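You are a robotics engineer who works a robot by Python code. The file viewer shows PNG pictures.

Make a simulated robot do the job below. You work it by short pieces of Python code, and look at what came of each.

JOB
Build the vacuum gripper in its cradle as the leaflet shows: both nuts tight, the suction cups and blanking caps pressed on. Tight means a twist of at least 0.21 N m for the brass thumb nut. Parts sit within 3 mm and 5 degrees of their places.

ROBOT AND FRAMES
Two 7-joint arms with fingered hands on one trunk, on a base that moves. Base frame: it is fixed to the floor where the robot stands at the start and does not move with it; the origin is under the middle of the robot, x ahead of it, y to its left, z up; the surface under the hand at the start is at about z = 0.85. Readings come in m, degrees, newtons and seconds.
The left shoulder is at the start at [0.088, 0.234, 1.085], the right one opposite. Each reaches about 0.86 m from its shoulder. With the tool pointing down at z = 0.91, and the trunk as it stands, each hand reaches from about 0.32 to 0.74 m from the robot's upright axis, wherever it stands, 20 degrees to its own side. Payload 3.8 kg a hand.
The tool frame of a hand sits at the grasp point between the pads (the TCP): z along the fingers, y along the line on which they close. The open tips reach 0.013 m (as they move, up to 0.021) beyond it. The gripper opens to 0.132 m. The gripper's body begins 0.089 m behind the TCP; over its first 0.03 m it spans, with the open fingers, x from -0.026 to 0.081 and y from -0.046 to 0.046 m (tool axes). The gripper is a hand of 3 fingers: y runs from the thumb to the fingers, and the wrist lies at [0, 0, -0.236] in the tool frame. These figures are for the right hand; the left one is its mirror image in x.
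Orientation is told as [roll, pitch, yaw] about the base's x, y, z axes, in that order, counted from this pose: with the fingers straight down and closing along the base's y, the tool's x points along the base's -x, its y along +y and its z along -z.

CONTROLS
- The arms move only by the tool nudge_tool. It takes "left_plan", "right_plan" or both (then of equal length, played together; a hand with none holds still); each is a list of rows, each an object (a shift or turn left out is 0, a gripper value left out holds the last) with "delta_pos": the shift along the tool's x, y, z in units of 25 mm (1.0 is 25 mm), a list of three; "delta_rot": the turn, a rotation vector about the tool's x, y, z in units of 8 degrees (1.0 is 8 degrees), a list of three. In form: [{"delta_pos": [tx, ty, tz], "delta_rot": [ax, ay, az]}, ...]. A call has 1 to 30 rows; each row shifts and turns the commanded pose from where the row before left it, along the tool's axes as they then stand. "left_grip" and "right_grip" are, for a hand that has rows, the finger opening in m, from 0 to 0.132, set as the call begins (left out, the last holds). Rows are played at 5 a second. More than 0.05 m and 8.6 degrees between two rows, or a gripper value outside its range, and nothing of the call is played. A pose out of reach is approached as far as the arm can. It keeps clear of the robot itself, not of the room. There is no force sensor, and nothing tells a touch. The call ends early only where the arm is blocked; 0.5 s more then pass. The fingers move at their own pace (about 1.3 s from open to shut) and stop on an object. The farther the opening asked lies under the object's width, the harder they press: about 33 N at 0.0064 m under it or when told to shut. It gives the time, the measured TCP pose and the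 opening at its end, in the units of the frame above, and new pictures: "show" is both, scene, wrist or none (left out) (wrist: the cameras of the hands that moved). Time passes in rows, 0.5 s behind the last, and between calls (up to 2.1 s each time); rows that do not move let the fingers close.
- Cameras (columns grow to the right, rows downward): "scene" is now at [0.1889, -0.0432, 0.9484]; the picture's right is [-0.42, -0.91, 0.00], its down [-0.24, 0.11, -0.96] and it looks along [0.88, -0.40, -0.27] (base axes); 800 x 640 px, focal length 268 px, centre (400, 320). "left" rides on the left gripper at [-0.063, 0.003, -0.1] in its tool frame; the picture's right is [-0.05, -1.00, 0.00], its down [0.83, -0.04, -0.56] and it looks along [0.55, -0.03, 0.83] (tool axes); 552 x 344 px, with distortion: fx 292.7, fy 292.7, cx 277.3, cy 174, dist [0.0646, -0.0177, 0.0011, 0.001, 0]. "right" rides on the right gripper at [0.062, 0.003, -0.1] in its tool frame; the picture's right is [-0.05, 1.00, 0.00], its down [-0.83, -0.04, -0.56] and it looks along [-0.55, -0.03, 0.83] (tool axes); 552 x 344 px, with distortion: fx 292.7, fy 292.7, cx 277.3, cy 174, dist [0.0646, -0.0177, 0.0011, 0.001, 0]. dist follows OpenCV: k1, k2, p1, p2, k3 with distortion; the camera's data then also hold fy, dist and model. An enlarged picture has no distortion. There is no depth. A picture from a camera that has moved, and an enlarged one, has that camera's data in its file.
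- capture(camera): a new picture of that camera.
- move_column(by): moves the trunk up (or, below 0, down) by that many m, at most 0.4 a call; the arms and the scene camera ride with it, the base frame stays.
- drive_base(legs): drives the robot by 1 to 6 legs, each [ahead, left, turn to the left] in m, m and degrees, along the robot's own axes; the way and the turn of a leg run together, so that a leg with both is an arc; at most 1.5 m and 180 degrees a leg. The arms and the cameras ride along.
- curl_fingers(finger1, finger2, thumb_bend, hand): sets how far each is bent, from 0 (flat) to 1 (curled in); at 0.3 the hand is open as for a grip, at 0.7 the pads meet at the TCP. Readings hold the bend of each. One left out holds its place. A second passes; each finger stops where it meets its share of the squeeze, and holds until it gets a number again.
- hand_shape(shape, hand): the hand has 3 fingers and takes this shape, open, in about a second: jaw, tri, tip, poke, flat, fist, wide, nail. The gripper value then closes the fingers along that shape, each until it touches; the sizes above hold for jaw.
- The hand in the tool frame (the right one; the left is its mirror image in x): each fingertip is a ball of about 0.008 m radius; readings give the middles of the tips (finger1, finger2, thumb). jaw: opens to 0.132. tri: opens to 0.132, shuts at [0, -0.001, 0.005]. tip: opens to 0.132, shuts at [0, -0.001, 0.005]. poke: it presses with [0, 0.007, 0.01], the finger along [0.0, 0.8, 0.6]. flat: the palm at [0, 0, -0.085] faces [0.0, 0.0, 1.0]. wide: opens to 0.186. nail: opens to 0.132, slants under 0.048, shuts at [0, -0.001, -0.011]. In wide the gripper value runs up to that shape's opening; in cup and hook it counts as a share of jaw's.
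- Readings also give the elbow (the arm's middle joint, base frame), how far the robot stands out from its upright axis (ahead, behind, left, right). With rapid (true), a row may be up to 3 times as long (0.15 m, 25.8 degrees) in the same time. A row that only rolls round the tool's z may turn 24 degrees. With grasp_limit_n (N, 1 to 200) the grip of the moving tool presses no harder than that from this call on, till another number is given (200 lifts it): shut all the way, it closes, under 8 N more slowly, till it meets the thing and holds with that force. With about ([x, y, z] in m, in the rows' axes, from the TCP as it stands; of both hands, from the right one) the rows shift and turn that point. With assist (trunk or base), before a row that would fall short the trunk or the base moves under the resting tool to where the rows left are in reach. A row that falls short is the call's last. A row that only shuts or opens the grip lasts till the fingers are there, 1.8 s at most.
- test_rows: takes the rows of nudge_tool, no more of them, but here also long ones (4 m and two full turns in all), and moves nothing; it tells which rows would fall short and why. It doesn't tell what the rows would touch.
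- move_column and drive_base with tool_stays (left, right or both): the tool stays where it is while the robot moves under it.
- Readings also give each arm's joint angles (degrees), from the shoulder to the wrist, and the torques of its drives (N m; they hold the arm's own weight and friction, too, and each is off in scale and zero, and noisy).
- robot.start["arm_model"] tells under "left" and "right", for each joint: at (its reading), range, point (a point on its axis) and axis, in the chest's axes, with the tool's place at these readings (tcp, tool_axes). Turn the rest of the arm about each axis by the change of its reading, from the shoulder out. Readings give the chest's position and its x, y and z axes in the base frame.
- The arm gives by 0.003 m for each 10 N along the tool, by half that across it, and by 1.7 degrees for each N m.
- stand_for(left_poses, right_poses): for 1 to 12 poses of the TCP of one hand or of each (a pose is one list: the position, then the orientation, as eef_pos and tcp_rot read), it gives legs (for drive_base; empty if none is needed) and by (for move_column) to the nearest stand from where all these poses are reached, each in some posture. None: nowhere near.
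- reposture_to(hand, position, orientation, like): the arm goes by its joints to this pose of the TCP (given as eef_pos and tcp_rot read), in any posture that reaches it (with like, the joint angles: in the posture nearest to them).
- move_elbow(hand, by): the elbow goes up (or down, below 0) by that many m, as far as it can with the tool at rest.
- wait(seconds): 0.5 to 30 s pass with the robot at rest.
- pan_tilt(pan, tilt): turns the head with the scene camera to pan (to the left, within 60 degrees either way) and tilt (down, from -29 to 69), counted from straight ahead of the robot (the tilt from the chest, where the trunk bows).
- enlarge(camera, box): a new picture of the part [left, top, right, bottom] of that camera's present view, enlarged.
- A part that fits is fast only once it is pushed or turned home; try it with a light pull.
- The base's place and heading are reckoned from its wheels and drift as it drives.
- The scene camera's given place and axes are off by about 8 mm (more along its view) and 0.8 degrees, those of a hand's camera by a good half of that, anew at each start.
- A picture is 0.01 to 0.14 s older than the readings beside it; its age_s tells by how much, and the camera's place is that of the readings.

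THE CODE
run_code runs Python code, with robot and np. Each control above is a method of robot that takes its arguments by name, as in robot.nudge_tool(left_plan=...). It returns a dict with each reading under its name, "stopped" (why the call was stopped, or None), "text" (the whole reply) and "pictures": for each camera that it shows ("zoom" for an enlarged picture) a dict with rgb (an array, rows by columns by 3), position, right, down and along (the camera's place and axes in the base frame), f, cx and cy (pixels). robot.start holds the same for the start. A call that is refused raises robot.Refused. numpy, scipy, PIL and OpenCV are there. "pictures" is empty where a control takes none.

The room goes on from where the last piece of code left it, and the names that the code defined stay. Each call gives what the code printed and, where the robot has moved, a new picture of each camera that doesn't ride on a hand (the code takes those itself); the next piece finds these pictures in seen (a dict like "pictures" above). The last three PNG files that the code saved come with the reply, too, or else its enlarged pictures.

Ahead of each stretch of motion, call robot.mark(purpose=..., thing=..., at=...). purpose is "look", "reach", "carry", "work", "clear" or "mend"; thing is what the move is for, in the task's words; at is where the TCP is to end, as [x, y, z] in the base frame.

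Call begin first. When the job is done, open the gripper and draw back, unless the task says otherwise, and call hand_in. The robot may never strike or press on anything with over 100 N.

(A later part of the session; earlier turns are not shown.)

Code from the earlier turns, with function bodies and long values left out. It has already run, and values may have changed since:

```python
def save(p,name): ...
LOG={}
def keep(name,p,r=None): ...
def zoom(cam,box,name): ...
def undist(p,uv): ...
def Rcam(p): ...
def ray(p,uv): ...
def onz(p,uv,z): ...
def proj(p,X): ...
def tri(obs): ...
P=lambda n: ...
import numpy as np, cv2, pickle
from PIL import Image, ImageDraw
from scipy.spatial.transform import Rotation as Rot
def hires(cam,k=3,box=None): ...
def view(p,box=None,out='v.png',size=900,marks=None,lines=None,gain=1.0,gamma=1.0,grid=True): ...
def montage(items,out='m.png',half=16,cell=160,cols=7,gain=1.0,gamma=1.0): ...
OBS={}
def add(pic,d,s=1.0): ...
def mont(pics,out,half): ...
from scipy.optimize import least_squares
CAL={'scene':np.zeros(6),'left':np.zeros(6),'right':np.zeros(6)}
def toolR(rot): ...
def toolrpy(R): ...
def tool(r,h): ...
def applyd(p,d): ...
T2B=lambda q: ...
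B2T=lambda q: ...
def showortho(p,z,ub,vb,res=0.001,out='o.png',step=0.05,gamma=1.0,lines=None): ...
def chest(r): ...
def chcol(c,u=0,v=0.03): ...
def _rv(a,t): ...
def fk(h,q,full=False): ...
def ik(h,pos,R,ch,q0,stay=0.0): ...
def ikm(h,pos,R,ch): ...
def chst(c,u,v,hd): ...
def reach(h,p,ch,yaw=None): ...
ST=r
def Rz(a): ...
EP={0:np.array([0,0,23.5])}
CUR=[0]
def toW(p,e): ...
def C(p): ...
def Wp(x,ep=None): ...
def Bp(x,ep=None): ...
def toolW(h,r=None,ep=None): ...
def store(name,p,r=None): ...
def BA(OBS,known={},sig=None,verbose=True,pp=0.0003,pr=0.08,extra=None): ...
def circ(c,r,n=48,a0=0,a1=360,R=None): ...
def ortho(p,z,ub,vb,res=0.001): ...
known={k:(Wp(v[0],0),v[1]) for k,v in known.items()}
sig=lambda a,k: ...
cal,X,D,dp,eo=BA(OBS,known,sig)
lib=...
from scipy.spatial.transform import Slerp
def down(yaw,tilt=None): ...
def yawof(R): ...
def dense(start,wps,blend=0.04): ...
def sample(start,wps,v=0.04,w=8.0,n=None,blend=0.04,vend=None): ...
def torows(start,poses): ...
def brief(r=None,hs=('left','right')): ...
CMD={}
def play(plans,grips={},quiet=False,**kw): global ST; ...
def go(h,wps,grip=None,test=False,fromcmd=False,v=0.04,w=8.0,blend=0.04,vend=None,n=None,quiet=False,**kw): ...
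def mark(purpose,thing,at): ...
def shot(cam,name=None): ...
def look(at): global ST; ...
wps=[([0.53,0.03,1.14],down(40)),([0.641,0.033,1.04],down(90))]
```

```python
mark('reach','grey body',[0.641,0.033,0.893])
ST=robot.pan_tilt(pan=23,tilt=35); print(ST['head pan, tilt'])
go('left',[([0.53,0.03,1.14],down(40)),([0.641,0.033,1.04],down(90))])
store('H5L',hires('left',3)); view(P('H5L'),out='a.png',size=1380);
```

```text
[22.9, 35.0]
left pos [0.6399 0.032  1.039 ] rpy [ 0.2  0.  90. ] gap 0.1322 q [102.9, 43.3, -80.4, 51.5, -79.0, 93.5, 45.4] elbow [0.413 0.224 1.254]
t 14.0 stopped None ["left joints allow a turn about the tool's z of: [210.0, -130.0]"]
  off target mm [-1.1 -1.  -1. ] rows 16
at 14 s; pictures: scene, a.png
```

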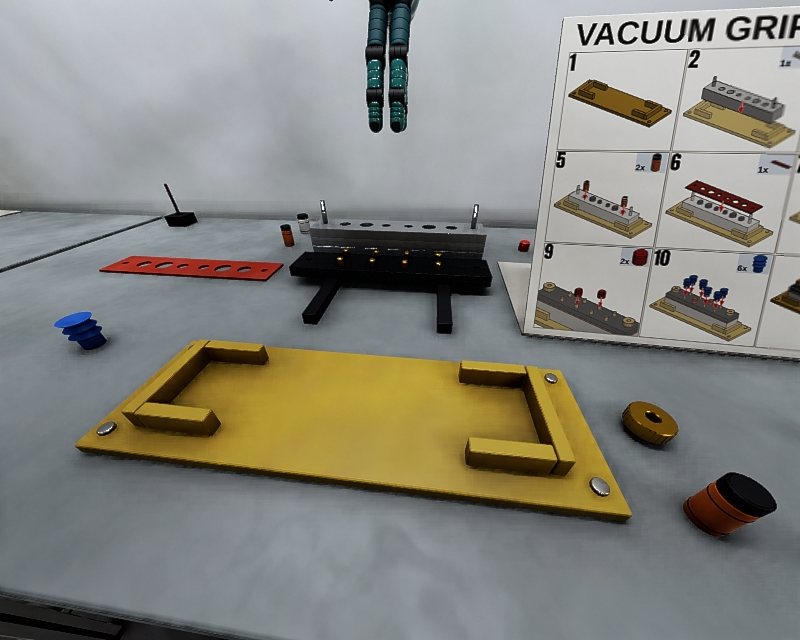

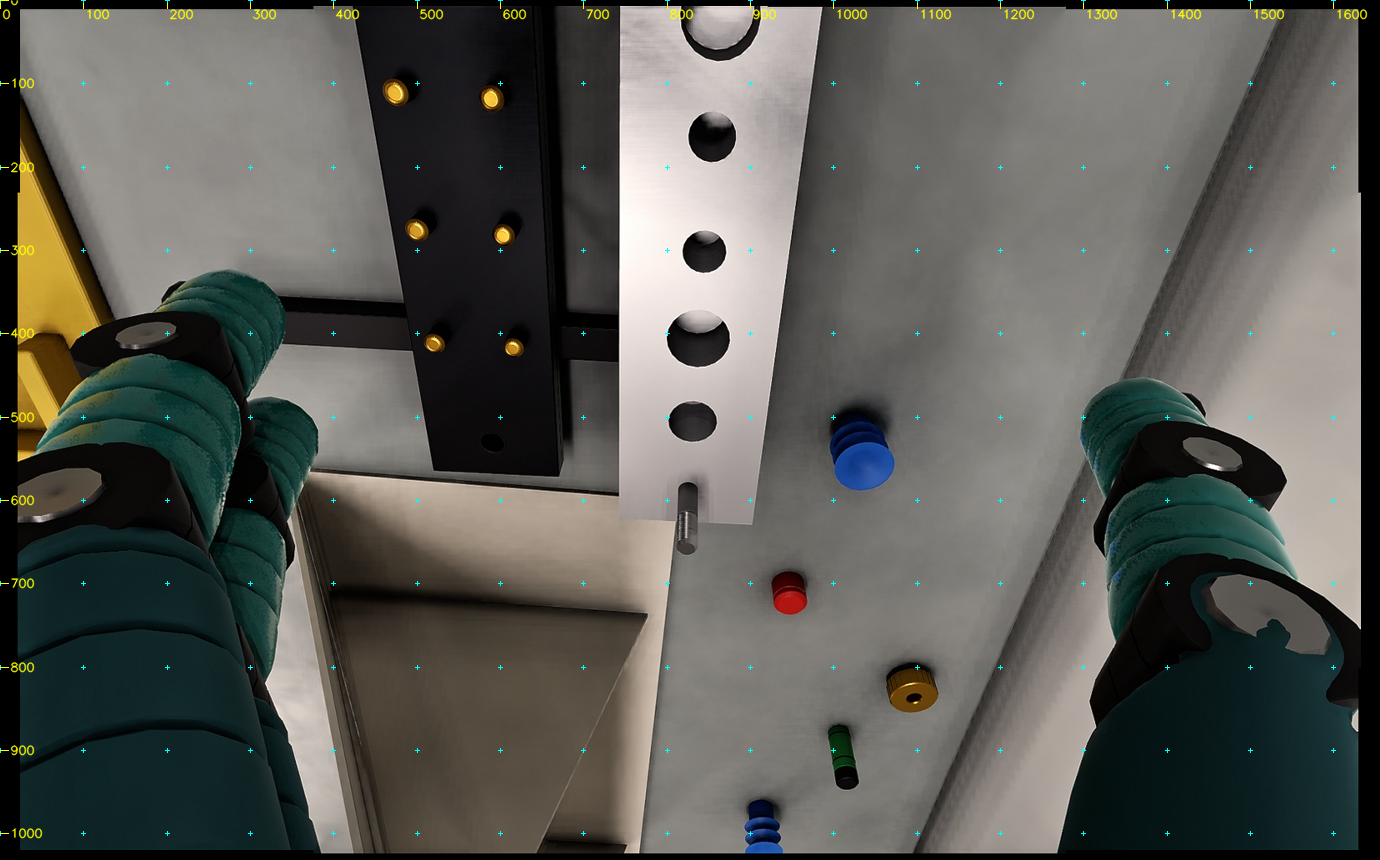

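```python
lib=r'''
from scipy.ndimage import map_coordinates, gaussian_filter
def chan(p,mode='rgb',s=0.8):
    key='_c'+mode+str(s); im=p['rgb']
    ck=(id(im),key)
    if ck in _CH: return _CH[ck]
    a=im.astype(np.float32)
    if mode=='rgb': o=np.sqrt(a*255)
    elif mode=='blue': o=(a[...,2]-0.5*(a[...,0]+a[...,1]))[...,None]
    elif mode=='red': o=(a[...,0]-0.5*(a[...,2]+a[...,1]))[...,None]
    elif mode=='yellow': o=(0.5*(a[...,0]+a[...,1])-a[...,2])[...,None]
    elif mode=='grey': o=a.mean(2)[...,None]
    o=cv2.GaussianBlur(o,(0,0),s); o=o.reshape(o.shape[0],o.shape[1],-1)
    if len(_CH)>12: _CH.clear()
    _CH[ck]=o; _CH[('keep',ck)]=im
    return o
_CH={}
def edges(p,uv,nr,rng,mode='rgb',pol=0,thr=2.0):
    im=chan(p,mode); t=np.arange(-rng-1,rng+1.01,0.5)
    Q=uv[:,None,:]+t[None,:,None]*nr[:,None,:]
    V=np.stack([map_coordinates(im[...,c],[Q[...,1],Q[...,0]],order=1,mode='nearest') for c in range(im.shape[2])],-1)
    G=(V[:,2:]-V[:,:-2]); g=np.linalg.norm(G,axis=2)/np.sqrt(im.shape[2]) if pol==0 else pol*G.mean(2)
    tt=t[1:-1]; gw=g*(1-0.35*(tt/rng)**2); i=np.clip(gw.argmax(1),1,len(tt)-2); k=np.arange(len(uv))
    a,b,c=g[k,i-1],g[k,i],g[k,i+1]; off=np.clip(0.5*(a-c)/(a-2*b+c-1e-9),-1,1)*0.5
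    H,W=im.shape[:2]; ok=(b>thr)&(uv[:,0]>3)&(uv[:,1]>3)&(uv[:,0]<W-3)&(uv[:,1]<H-3)
    return uv+(tt[i]+off)[:,None]*nr,ok
def fitcirc(p,c,r,rng=6,mode='rgb',pol=0,arc=(0,360),fixr=False,R=None,it=3,n=72):
    # horizontal circle at the height of c; gives centre, radius, rms px
    x=np.array([c[0],c[1],r],float); z=c[2]
    arcs=[arc] if np.ndim(arc)==1 else arc
    cc=lambda x,dr=0:np.vstack([circ([x[0],x[1],z],x[2]+dr,max(4,int(n*(a[1]-a[0])/360)),a[0],a[1],R) for a in arcs])
    ct=lambda x:np.vstack([circ([x[0],x[1],z],x[2],max(4,int(n*(a[1]-a[0])/360)),a[0]+1,a[1]+1,R) for a in arcs])
    for k in range(it):
        uv=proj(p,cc(x)); tg=proj(p,ct(x))-uv; nr=np.c_[tg[:,1],-tg[:,0]]; nr/=np.linalg.norm(nr,axis=1)[:,None]
        nr*=np.sign(np.sum(nr*(proj(p,cc(x,1e-4))-uv),1))[:,None]
        e,ok=edges(p,uv,nr,rng if k==0 else max(2.5,rng/(1.7**k)),mode,pol)
        f=lambda y:np.sum((proj(p,cc(np.r_[y[:2],r if fixr else y[2]]))-e)*nr,1)[ok]
        s=least_squares(f,x,loss='cauchy',f_scale=0.6,x_scale=1e-3); x=s.x.copy()
        if fixr: x[2]=r
    res=np.abs(f(x))
    return np.array([x[0],x[1],z]),x[2],(round(float(np.median(res)),2),round(float(np.sum(res<1)/len(ok)),2))
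def fitline(p,A,Bq,rng=6,mode='rgb',pol=0,n=40):
    # horizontal edge from A to B; gives the points of the edge at that height
    X_=np.linspace(A,Bq,n); uv=proj(p,X_); tg=uv[-1]-uv[0]; nr=np.tile(np.array([tg[1],-tg[0]])/np.linalg.norm(tg),(n,1))
    e,ok=edges(p,uv,nr,rng,mode,pol); E=onz(p,e,A[2])
    d=np.array(Bq)-A; L=np.linalg.norm(d); d=d/L; m=np.array([-d[1],d[0],0]); s=(E-A)@d; o=(E-A)@m
    q=least_squares(lambda y:(y[0]+y[1]*s/L-o)[ok],[np.median(o[ok]),0],loss='cauchy',f_scale=1e-4,x_scale=1e-3).x
    return np.array(A)+q[0]*m,np.array(Bq)+(q[0]+q[1])*m,round(float(np.median(np.abs(q[0]+q[1]*s/L-o)[ok])*1e3),3)
def savestate():
    with open('state.pkl','wb') as f: pickle.dump(dict(OBS=OBS,CAL=CAL,EP=EP,CUR=CUR,known=known,CMD=CMD,PARTS=globals().get('PARTS')),f)
'''
open('lib9.py','w').write(lib); exec(lib)
store('S5',hires('scene',4,[50,90,700,540]))
HV=[0.1142,0.082,0.0497,0.0145,-0.0177,-0.05]; HR=[0.0093,0.0113,0.0073,0.0073,0.0113,0.0093]
for pic in ['H5L','S5','S3','H3R']:
    p=C(pic)
    for i in range(6):
        c=[0.641,HV[i],0.904]
        if pic=='H5L' and i<2 or pic=='H3R' and i in(0,5): continue
        c,r,q=fitcirc(p,c,HR[i],rng=8,pol=1); print(pic,i+1,c,round(r*2000,2),q)
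        OBS[(pic,'H%d'%(i+1))]=proj(p,c)
view(P('S5'),out='a.png',size=1300);
p=C('H5L')
for n,uv,z in [('cu4',(864,465),0.883),('capB',(790,600),0.866),('nutB',(914,697),0.8675),('grB',(847,781),0.887),('cu5base',(761,811),0.853),('stR',(686.5,547),0.939)]: print(n,onz(p,np.array(uv)*1.2,z))
```

```text
H5L 3 [0.6414 0.0471 0.904 ] 14.42 (0.13, 1.0)
H5L 4 [0.6413 0.011  0.904 ] 14.32 (0.1, 1.0)
H5L 5 [ 0.6413 -0.021   0.904 ] 22.32 (0.15, 1.0)
H5L 6 [ 0.6412 -0.0561  0.904 ] 18.24 (0.11, 0.92)
S5 1 [0.643  0.1171 0.904 ] 17.91 (0.1, 1.0)
S5 2 [0.6428 0.0821 0.904 ] 21.91 (0.1, 1.0)
S5 3 [0.6426 0.05   0.904 ] 13.9 (0.11, 1.0)
S5 4 [0.6425 0.0139 0.904 ] 13.89 (0.13, 1.0)
S5 5 [ 0.6423 -0.018   0.904 ] 21.88 (0.12, 1.0)
S5 6 [ 0.6422 -0.053   0.904 ] 17.88 (0.09, 1.0)
S3 1 [0.6423 0.1175 0.904 ] 17.75 (0.11, 1.0)
S3 2 [0.6423 0.0824 0.904 ] 21.78 (0.1, 1.0)
S3 3 [0.6422 0.0504 0.904 ] 13.75 (0.13, 1.0)
S3 4 [0.6422 0.0143 0.904 ] 13.68 (0.13, 1.0)
S3 5 [ 0.6422 -0.0177  0.904 ] 21.55 (0.1, 1.0)
S3 6 [ 0.642  -0.0527  0.904 ] 17.56 (0.1, 1.0)
H3R 2 [0.6427 0.0822 0.904 ] 21.87 (0.08, 1.0)
H3R 3 [0.6425 0.0502 0.904 ] 13.87 (0.08, 1.0)
H3R 4 [0.6423 0.0143 0.904 ] 13.88 (0.09, 1.0)
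H3R 5 [ 0.642  -0.0177  0.904 ] 21.88 (0.08, 1.0)
cu4 [ 0.7175 -0.0876  0.883 ]
capB [ 0.7004 -0.1897  0.866 ]
nutB [ 0.7832 -0.264   0.8675]
grB [ 0.75   -0.3205  0.887 ]
cu5base [ 0.7106 -0.4178  0.853 ]
stR [ 0.641  -0.0886  0.939 ]
at 14 s; pictures: a.png
```

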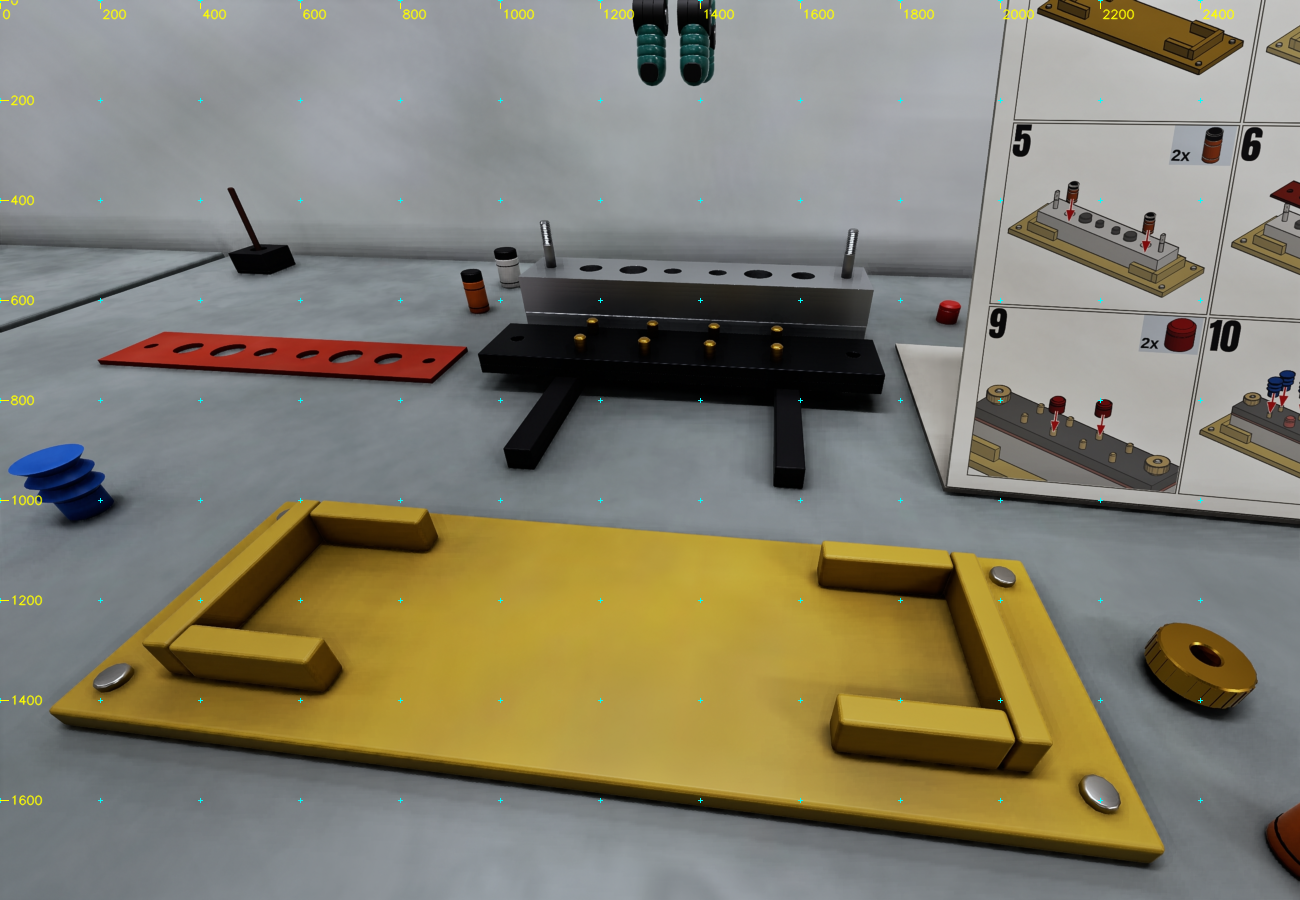

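```python
FIT={k for k in OBS if k[1] in ['H%d'%i for i in range(1,7)] and k[0][0].isupper()}
items=[]
for pic,ks in [('S5',['scNL','scFR','scNR']),('S4',['scFR','scNR']),('S3',['scFR','scNR']),('H3L',['scFL','scNL']),('H4L',['scFR','scNR'])]:
    p=C(pic)
    for k in ks:
        c0=X[k].copy(); c0[2]=0.862
        c,r,q=fitcirc(p,c0,0.005,rng=8,mode='yellow',pol=1); print(pic,k,c,round(r*2000,2),q)
        OBS[(pic,k)]=proj(p,c); FIT.add((pic,k)); items.append((p,OBS[(pic,k)],pic+k,40))
add('H5L',dict(bN2=(394.5,93),bF2=(491,99.5),bN3=(415.5,231),bF3=(502.5,236),bN4=(433,344),bF4=(513,348.5),stR=(686.5,547.5),capB=(790,601),nutB=(914,697.5)),1.2)
add('S5',dict(bN1=(579.5,336.5),bN2=(644,339),bN3=(709.5,342),bN4=(776.5,345.5),bF2=(652.5,322),bF3=(714,324),bF4=(777,327),stL=(544.5,221),stR=(853,229.5),capB=(949,303),nutR=(1206,653),l5a=(694,71),l5b=(652,71),orL=(470.5,272.5),whL=(505,249.5),cuL=(46,460),lfBL=(948,487)),2)
add('S3',dict(orL=(310,499),whL=(336,476.5),capB=(668,478.5)),2)
pos,R=toolW('left'); tips=pos+np.array(ST['left_fingertips'])@R.T; print(proj(C('S5'),tips)/2)
known['l5a']=(tips[0],0.001); known['l5b']=(tips[1],0.001)
if proj(C('S5'),tips[0])[0]<proj(C('S5'),tips[1])[0]: OBS[('S5','l5a')],OBS[('S5','l5b')]=OBS[('S5','l5b')],OBS[('S5','l5a')]
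def sig(a,k):
    if (a,k) in FIT: return 0.5 if k[0]=='H' else 1.0
    return (2.0 if a[0].isupper() else 1.0)*(2 if k[:2] in('t3','t0','l0','lf','cr','rL','rR') else 1)
cal,X,D,dp,eo=BA(OBS,known,sig)
for k,v in D.items():
    if np.linalg.norm(v)>1.5*sig(*k): print(k,v)
CAL.update(cal); EP.update(eo)
for k,v in dp.items(): print(k,(v[:3]*1e3).round(2),np.degrees(v[3:]).round(2))
for k in ['scFL','scFR','scNL','scNR','H1','H2','H3','H4','H5','H6','stL','stR','nutR','orR','whR','grR','cu1','cu2','cu3','cuL','orL','whL','capB','bN2','bN3','bF2','bF3']: print(k,X[k])
montage(items+[(P(a),uv,a+k,16) for (a,k),uv in OBS.items() if a in('H5L','S5') and (a,k) not in FIT],'a.png',cell=140,cols=9,gamma=0.7)
```

```text
S5 scNL [0.2955 0.194  0.862 ] 12.27 (0.87, 0.39)
S5 scFR [ 0.3785 -0.1292  0.862 ] 11.14 (0.78, 0.62)
S5 scNR [ 0.295  -0.1294  0.862 ] 10.76 (1.07, 0.46)
S4 scFR [ 0.3789 -0.129   0.862 ] 11.01 (0.97, 0.5)
S4 scNR [ 0.2953 -0.129   0.862 ] 10.79 (1.08, 0.44)
S3 scFR [ 0.3786 -0.1294  0.862 ] 11.26 (1.14, 0.46)
S3 scNR [ 0.2948 -0.1297  0.862 ] 11.0 (1.2, 0.47)
H3L scFL [0.3775 0.194  0.862 ] 9.92 (0.1, 1.0)
H3L scNL [0.2937 0.194  0.862 ] 10.19 (0.14, 1.0)
H4L scFR [ 0.3786 -0.1291  0.862 ] 10.07 (0.2, 1.0)
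H4L scNR [ 0.2947 -0.1289  0.862 ] 10.33 (0.27, 1.0)
[[655.2037  68.4905]
 [698.0072  68.4256]
 [705.1991  67.9121]]
cost 79.8527272271184 dof 268 {1: array([-0.0002,  0.0006, 23.6522])}
scene mm [ 8.14  3.57 16.58] +- [0.45 0.9  0.36] deg [-0.95  0.79  0.57] +- [0.12 0.09 0.07]
left mm [-0.6  -1.13 -0.08] +- [0.93 1.12 0.75] deg [-0.15  0.03 -0.12] +- [0.16 0.13 0.11]
right mm [ -2.8   -2.07 -10.86] +- [1.48 1.61 1.45] deg [ 0.11  0.11 -0.36] +- [0.21 0.2  0.16]
('S3', 'orR') [ 0.6526 -3.1161]
('s0', 'l0c') [-2.0194 -3.0618]
H3L [ 0.1  -0.05  0.02] [ 0.03  0.06 -0.  ]
H3R [-0.01 -0.13 -0.04] [ 0.06  0.02 -0.05]
H4L [ 0.01  0.11 -0.06] [-0.06  0.   -0.  ]
H4R [0.   0.08 0.02] [-0.04 -0.    0.02]
H5L [ 0.01 -0.1   0.06] [ 0.03 -0.    0.01]
S3 [-0.07 -0.11 -0.06] [-0.01  0.   -0.02]
S4 [-0.04  0.15  0.03] [-0.04  0.01  0.04]
S5 [ 0.07 -0.06 -0.09] [0.   0.01 0.01]
h0left [-0.13  0.03 -0.02] [-0.01 -0.06 -0.01]
h0right [-0.02  0.03 -0.01] [-0.01 -0.01  0.01]
s0 [-0.02 -0.04 -0.02] [ 0.01 -0.03  0.01]
s1 [-0.01  0.08  0.15] [ 0.   -0.   -0.02]
s2 [ 0.09 -0.    0.01] [ 0.01  0.02 -0.01]
scFL [0.3791 0.1932 0.863 ]
scFR [ 0.3781 -0.1298  0.8627]
scNL [0.2954 0.193  0.8624]
scNR [ 0.2944 -0.1296  0.8632]
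H1 [0.6433 0.1162 0.9044]
H2 [0.6423 0.081  0.9046]
H3 [0.6419 0.0489 0.9047]
H4 [0.6418 0.0129 0.9047]
H5 [ 0.6417 -0.019   0.9047]
H6 [ 0.6416 -0.054   0.9048]
stL [0.6451 0.1498 0.9388]
stR [ 0.6415 -0.087   0.9392]
nutR [ 0.3443 -0.1861  0.8678]
orR [ 0.2891 -0.1876  0.8871]
whR [ 0.3261 -0.3347  0.8871]
grR [ 0.2555 -0.3479  0.8876]
cu1 [ 0.2587 -0.2581  0.8825]
cu2 [ 0.2942 -0.4172  0.8832]
cu3 [ 0.3114 -0.4936  0.8831]
cuL [0.3822 0.3097 0.8838]
orL [0.6655 0.2323 0.8904]
whL [0.7394 0.2325 0.8903]
capB [ 0.7007 -0.1889  0.8666]
bN2 [0.5419 0.0529 0.8891]
bN3 [0.5416 0.009  0.8893]
bF2 [0.5719 0.0529 0.8891]
bF3 [0.5717 0.0089 0.8895]
at 14 s; pictures: a.png
```

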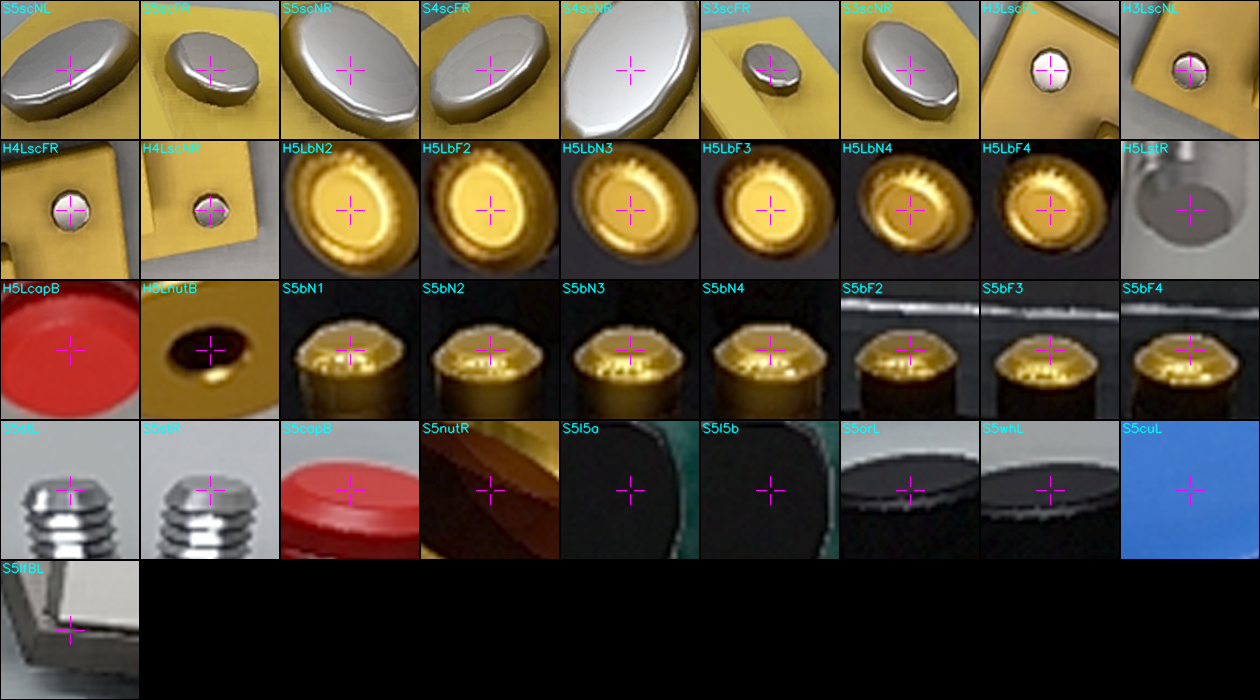

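```python
p=C('H5L'); zb=0.9047
for nm,A,Bq in [('near',[0.614,0.07,zb],[0.614,-0.09,zb]),('far',[0.670,0.07,zb],[0.670,-0.09,zb]),('right',[0.62,-0.103,zb],[0.665,-0.103,zb])]:
    print(nm,fitline(p,np.array(A),np.array(Bq),rng=12))
print(onz(p,np.array([(620,519),(752,524)])*1.2,zb))
print('plate',onz(p,np.array([(434,470),(559,475),(356,10),(533,10),(492,442)])*1.2,0.879))
print(onz(C('S5'),np.array([(519,278),(873,289)])*2,zb))
print(tri([(C('S5'),np.array((823,542))*2),(C('H4L'),np.array((654,222))*1.2)]))
a=showortho(C('S5'),0.876,(0.27,0.40),(-0.15,0.22),0.0003,None,0.02,gamma=0.8)
b=showortho(C('H4L'),0.876,(0.27,0.40),(-0.15,0.22),0.0003,None,0.02,gamma=0.8)
c=showortho(C('H3L'),0.876,(0.27,0.40),(-0.15,0.22),0.0003,None,0.02,gamma=0.8)
Image.fromarray(np.vstack([a,b,c])).save('a.png')
```

```text
near (array([0.6138, 0.07  , 0.9047]), array([ 0.6134, -0.09  ,  0.9047]), 0.023)
far (array([0.67  , 0.07  , 0.9047]), array([ 0.6696, -0.09  ,  0.9047]), 0.02)
right (array([ 0.62  , -0.1043,  0.9047]), array([ 0.665 , -0.1045,  0.9047]), 0.04)
[[ 0.6141 -0.1048  0.9047]
 [ 0.6696 -0.1042  0.9047]]
plate [[ 0.5292 -0.1033  0.879 ]
 [ 0.5846 -0.1028  0.879 ]
 [ 0.5301  0.0742  0.879 ]
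 [ 0.5849  0.0773  0.879 ]
 [ 0.5565 -0.0866  0.879 ]]
[[ 0.6097  0.1632  0.9047]
 [ 0.6141 -0.1033  0.9047]]
(array([ 0.3757, -0.0551,  0.8765]), [array([3.6, 1. ]), array([-1.7, -0. ])])
at 14 s; pictures: a.png
```

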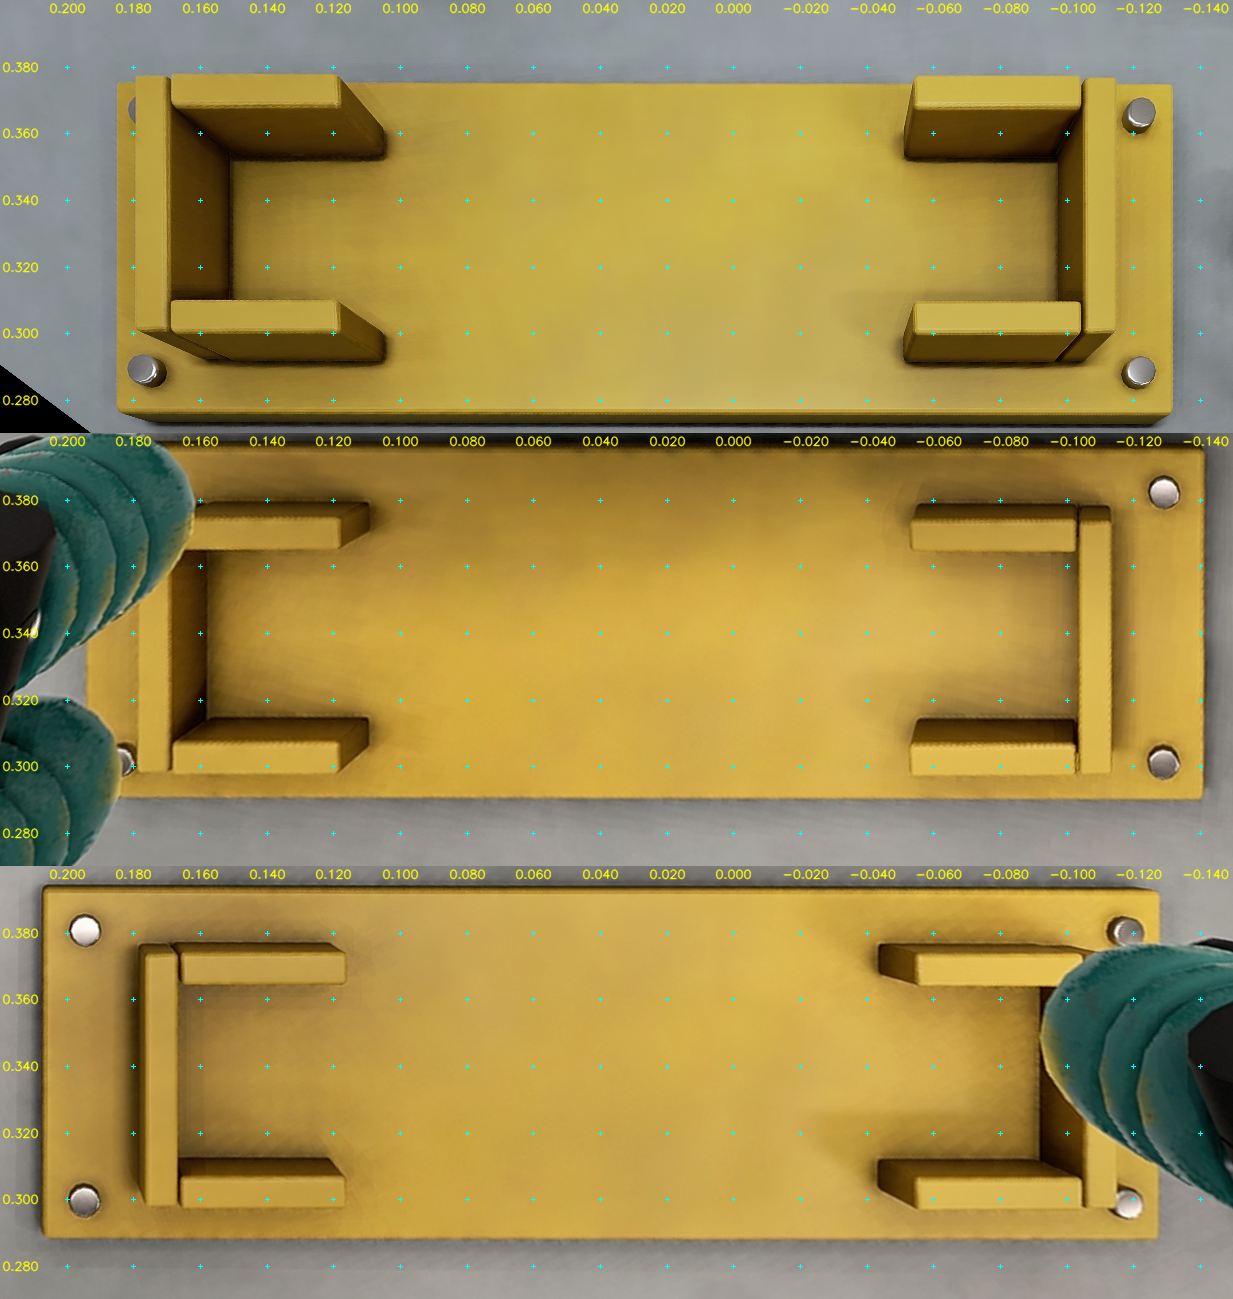

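```python
savestate()
mark('reach','grey body',[0.6417,0.031,0.902])
go('left',[([0.6417,0.031,0.902],down(89.85))],grip=0.076,v=0.03)
print(ST['left_fingertips'],ST['left_bend'])
store('H6L',hires('left',2)); view(P('H6L'),out='a.png',size=1104);
z=hires('scene',5,[320,100,480,280]); store('S6',z); view(z,out='b.png');
```

```text
left pos [0.6417 0.0316 0.9   ] rpy [-0.4 -0.1 90.1] gap 0.0757 q [91.2, 39.8, -82.9, 52.6, -83.6, 80.3, 46.4] elbow [0.418 0.225 1.179]
t 16.1 stopped None ["left joints allow a turn about the tool's z of: [210.0, -130.0]"]
  off target mm [-0.   0.6 -2. ] rows 8
[[-0.012, 0.046, 0.0045], [0.0124, 0.046, 0.0042], [-0.0003, -0.0464, 0.0043]] [0.47, 0.47, 0.47]
at 16 s; pictures: scene, a.png, b.png
```

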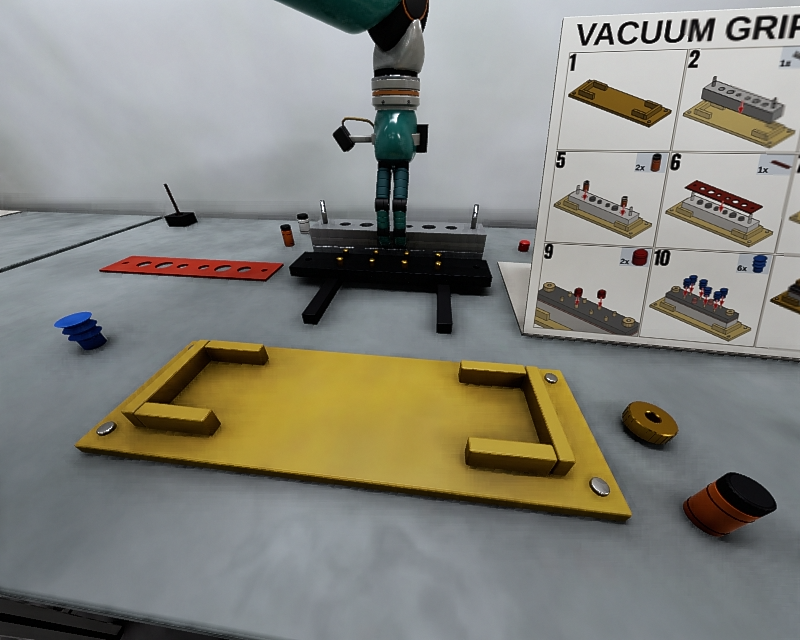

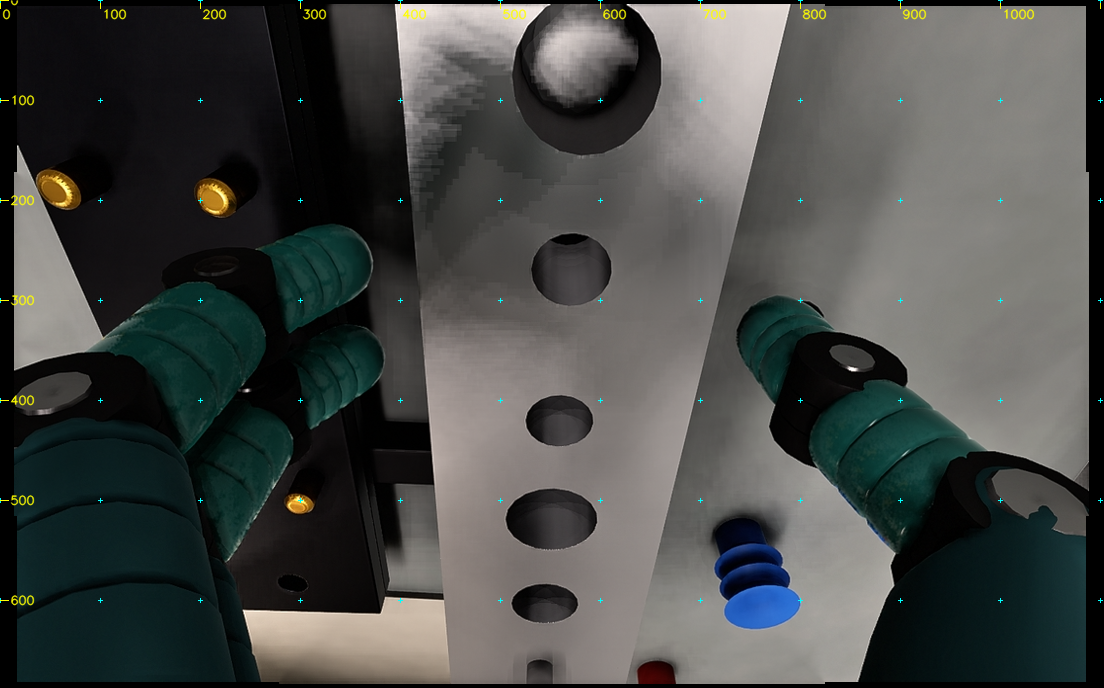

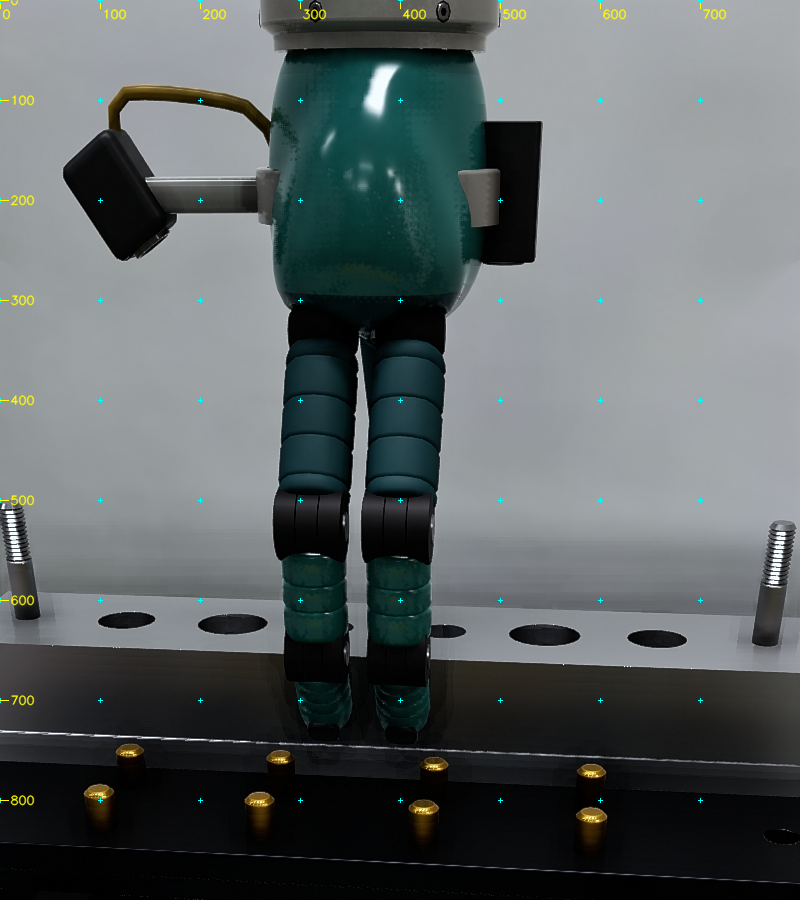

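```python
p=C('H6L')
for i in range(1,6):
    k='H%d'%(i+1); c,r,q=fitcirc(p,X[k],HR[i]-0.0003,rng=14,arc=((90,270) if i==1 else (0,360))); print(k,c,((c-X[k])*1e3).round(2),round(r*2000,2),q)
    if q[1]>0.6 and i>1: OBS[('H6L',k)]=proj(p,c); FIT.add(('H6L',k))
add('H6L',dict(bN2=(55,189),bF2=(213,197),bF4=(298.5,505)))
c,r,q=fitcirc(p,[0.7175,-0.0876,0.883],0.012,rng=12,mode='blue',arc=(-170,-10)); print(c,r,q); OBS[('H6L','cu4')]=proj(p,c)
c,r,q=fitcirc(C('H5L'),[0.7175,-0.0876,0.883],0.012,rng=12,mode='blue',arc=(-170,-10)); print(c,r,q); OBS[('H5L','cu4')]=proj(C('H5L'),c)
cal,X,D,dp,eo=BA(OBS,known,sig)
for k,v in D.items():
    if np.linalg.norm(v)>1.5*sig(*k) or k[0]=='H6L': print(k,v)
CAL.update(cal); EP.update(eo)
for k in ['scFL','scFR','scNL','scNR','H2','H3','H4','H5','H6','cu4']: print(k,X[k])
```

```text
H2 [0.6428 0.0812 0.9046] [0.5 0.2 0. ] 22.29 (0.23, 0.81)
H3 [0.6428 0.0494 0.9047] [0.84 0.45 0.  ] 14.36 (0.14, 1.0)
H4 [0.6427 0.0137 0.9047] [0.9  0.73 0.  ] 14.28 (0.13, 1.0)
H5 [ 0.6427 -0.0181  0.9047] [0.95 0.93 0.  ] 22.12 (0.13, 1.0)
H6 [ 0.6426 -0.0527  0.9048] [0.97 1.26 0.  ] 18.11 (0.11, 1.0)
[ 0.7184 -0.0851  0.883 ] 0.012847439861948428 (0.08, 1.0)
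[ 0.7181 -0.0871  0.883 ] 0.012959569210192166 (0.07, 1.0)
cost 85.22553140493604 dof 283 {1: array([-0.0002,  0.0004, 23.663 ])}
scene mm [ 8.19  3.52 16.57] +- [0.44 0.88 0.35] deg [-0.96  0.77  0.57] +- [0.12 0.09 0.07]
left mm [-1.1  -0.96 -0.3 ] +- [0.75 0.81 0.64] deg [-0.13  0.11 -0.13] +- [0.12 0.11 0.1 ]
right mm [ -3.21  -1.8  -10.94] +- [1.47 1.61 1.44] deg [ 0.12  0.13 -0.38] +- [0.21 0.2  0.15]
('H6L', 'H3') [ 0.0435 -0.2051]
('H6L', 'H4') [-0.0495  0.0045]
('H6L', 'H5') [-0.1002  0.0208]
('H6L', 'H6') [-0.0706  0.1397]
('H6L', 'bN2') [0.3457 1.1619]
('H6L', 'bF2') [0.3473 1.1918]
('H6L', 'bF4') [-0.6241  0.2835]
('H6L', 'cu4') [ 0.1247 -0.039 ]
('S3', 'orR') [ 0.6834 -3.1682]
('s0', 'l0c') [-2.0787 -2.9964]
('s2', 'bN2') [-0.6591 -1.3656]
scFL [0.3791 0.1933 0.863 ]
scFR [ 0.3783 -0.1299  0.8626]
scNL [0.2954 0.1931 0.8623]
scNR [ 0.2945 -0.1298  0.8631]
H2 [0.6426 0.0811 0.9045]
H3 [0.6422 0.049  0.9047]
H4 [0.6422 0.013  0.9046]
H5 [ 0.6421 -0.0189  0.9046]
H6 [ 0.6421 -0.054   0.9046]
cu4 [ 0.7189 -0.0873  0.8822]
at 16 s; pictures: none, as the robot has not moved
```

```python
lib=r'''
Z0=dict(delta_pos=[0,0,0],delta_rot=[0,0,0])
def grip(h,g,n=1,**kw):
    r=play({h:[Z0]*n},{h:g},quiet=True,**kw)
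    p,R=toolW(h); print(h,'gap',r[h+'_finger_gap'],'tips',r[h+'_fingertips'],'bend',r[h+'_bend'],'pos',p,'rpy',toolrpy(R).round(1),'t',r['t'])
    return r
'''
open('lib10.py','w').write(lib); exec(lib)
go('left',[([0.6422,0.031,0.895],down(89.9))],n=2)
grip('left',0.0)
print(ST['left_joint torques'])
```

```text
left pos [0.6422 0.0311 0.8965] rpy [ 0.3  0.1 89.6] gap 0.0757 q [91.0, 38.8, -82.8, 50.6, -83.3, 80.5, 44.8] elbow [0.416 0.218 1.179]
t 16.6 stopped None ["left joints allow a turn about the tool's z of: [210.0, -130.0]"]
  off target mm [-0.   0.1  1.5] rows 2
left gap 0.0504 tips [[-0.0126, 0.033, 0.0048], [0.0121, 0.033, 0.0052], [0.0003, -0.0342, 0.0038]] bend [0.55, 0.55, 0.55] pos [0.6424 0.0314 0.8966] rpy [ 0.2  0.1 89.6] t 18.1
[19.09, 5.13, 6.37, -1.43, -0.04, 0.35, 0.12]
at 18 s; pictures: scene
```

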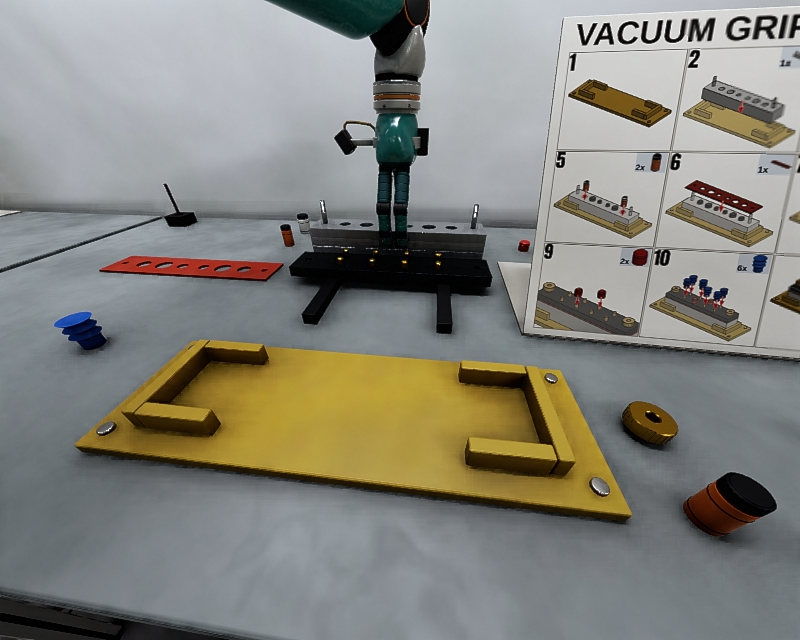

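```python
G0=toolW('left')
mark('carry','grey body',[0.3368,0.0317,0.893])
go('left',[([0.6422,0.031,0.945],down(89.9))],v=0.015)
print(ST['left_fingertips'],ST['left_joint torques'])
z=hires('scene',4,[290,130,500,290]); store('S7',z); view(z,out='b.png');
store('H7L',hires('left',2,[138,0,414,344])); 
p=C('H7L'); pos,R=toolW('left')
for i in range(2,6):
    k='H%d'%(i+1); c0=pos+R@G0[1].T@(X[k]-G0[0]); c,r,q=fitcirc(p,c0,HR[i]-0.0002,rng=14); print(k,c,((c-c0)*1e3).round(2),round(r*2000,2),q)
view(p,out='a.png',size=688);
```

```text
left pos [0.6422 0.0311 0.9452] rpy [ 0.2 -0.1 90. ] gap 0.0503 q [94.9, 41.2, -81.8, 53.1, -82.1, 84.7, 46.4] elbow [0.417 0.228 1.205]
t 20.6 stopped None ["left joints allow a turn about the tool's z of: [210.0, -130.0]"]
  off target mm [0.  0.1 0.2] rows 6
[[-0.0126, 0.033, 0.0048], [0.0121, 0.033, 0.0052], [0.0005, -0.0332, 0.0041]] [27.86, 8.11, 9.8, -2.38, -0.1, 0.19, 0.11]
H3 [0.6406 0.0486 0.9533] [-1.34  0.03  0.  ] 14.12 (0.12, 1.0)
H4 [0.6408 0.0132 0.9532] [-1.32  0.66  0.  ] 14.1 (0.13, 1.0)
H5 [ 0.641  -0.0184  0.953 ] [-1.29  0.99  0.  ] 21.93 (0.13, 1.0)
H6 [ 0.6412 -0.0532  0.9529] [-1.27  1.2   0.  ] 18.03 (0.12, 1.0)
at 21 s; pictures: scene, b.png, a.png
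```

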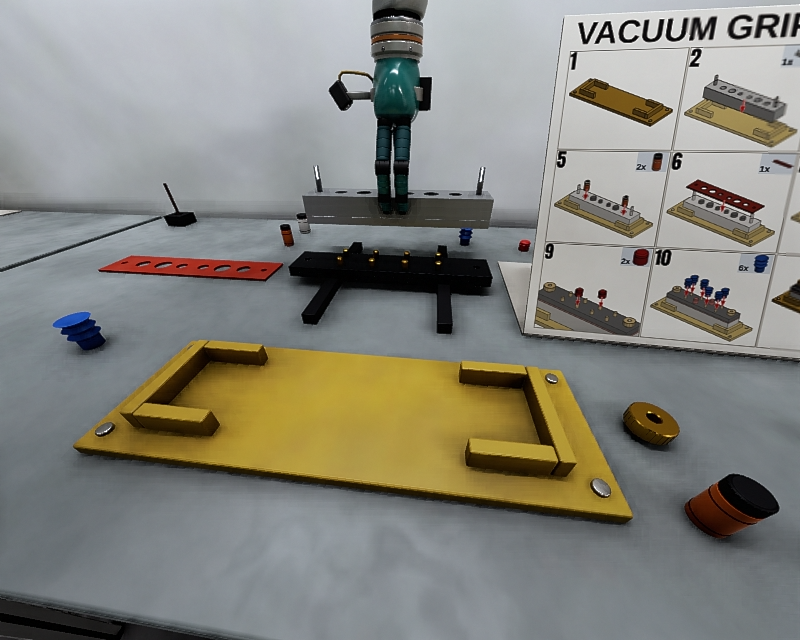

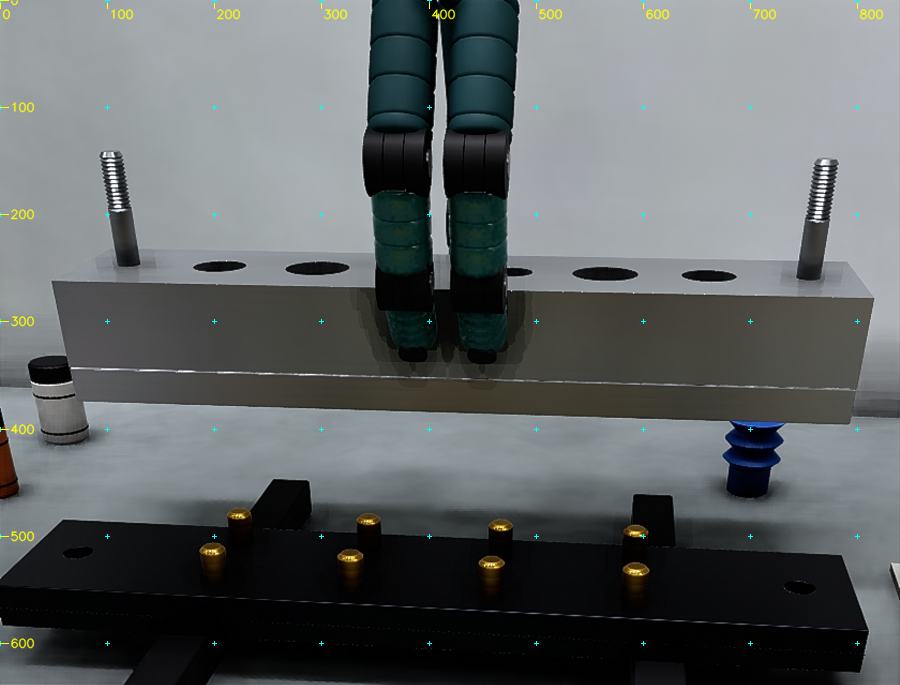

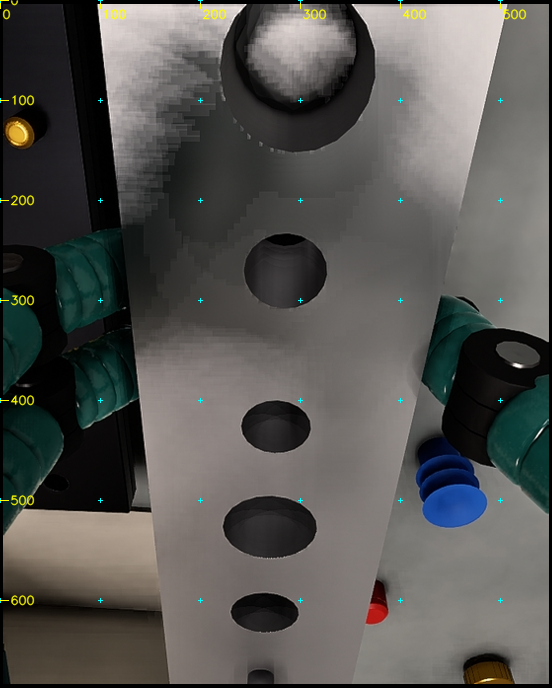

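```python
go('left',[([0.338,0.0317,0.948],down(89.95),0.03),([0.338,0.0317,0.917],down(89.95))],v=0.03)
print(ST['left_fingertips'],ST['left_joint torques'])
store('S8',hires('scene',3,[40,100,700,540])); view(P('S8'),out='b.png',size=1320);
store('H8L',hires('left',2)); view(P('H8L'),out='a.png',size=1104);
```

```text
left pos [0.3384 0.0324 0.9161] rpy [ 0.   0.  90.1] gap 0.0497 q [94.5, 58.0, -86.4, 131.2, -92.7, 75.8, 108.5] elbow [0.401 0.317 1.227]
t 24.5 stopped None ["left joints allow a turn about the tool's z of: [280.0, -60.0]"]
  off target mm [ 0.4  0.7 -0.9] rows 14
[[-0.0126, 0.033, 0.0048], [0.0121, 0.033, 0.0052], [0.0005, -0.0332, 0.0041]] [16.46, 4.33, 11.19, -0.41, 0.0, 0.11, 0.1]
at 24 s; pictures: scene, b.png, a.png
```

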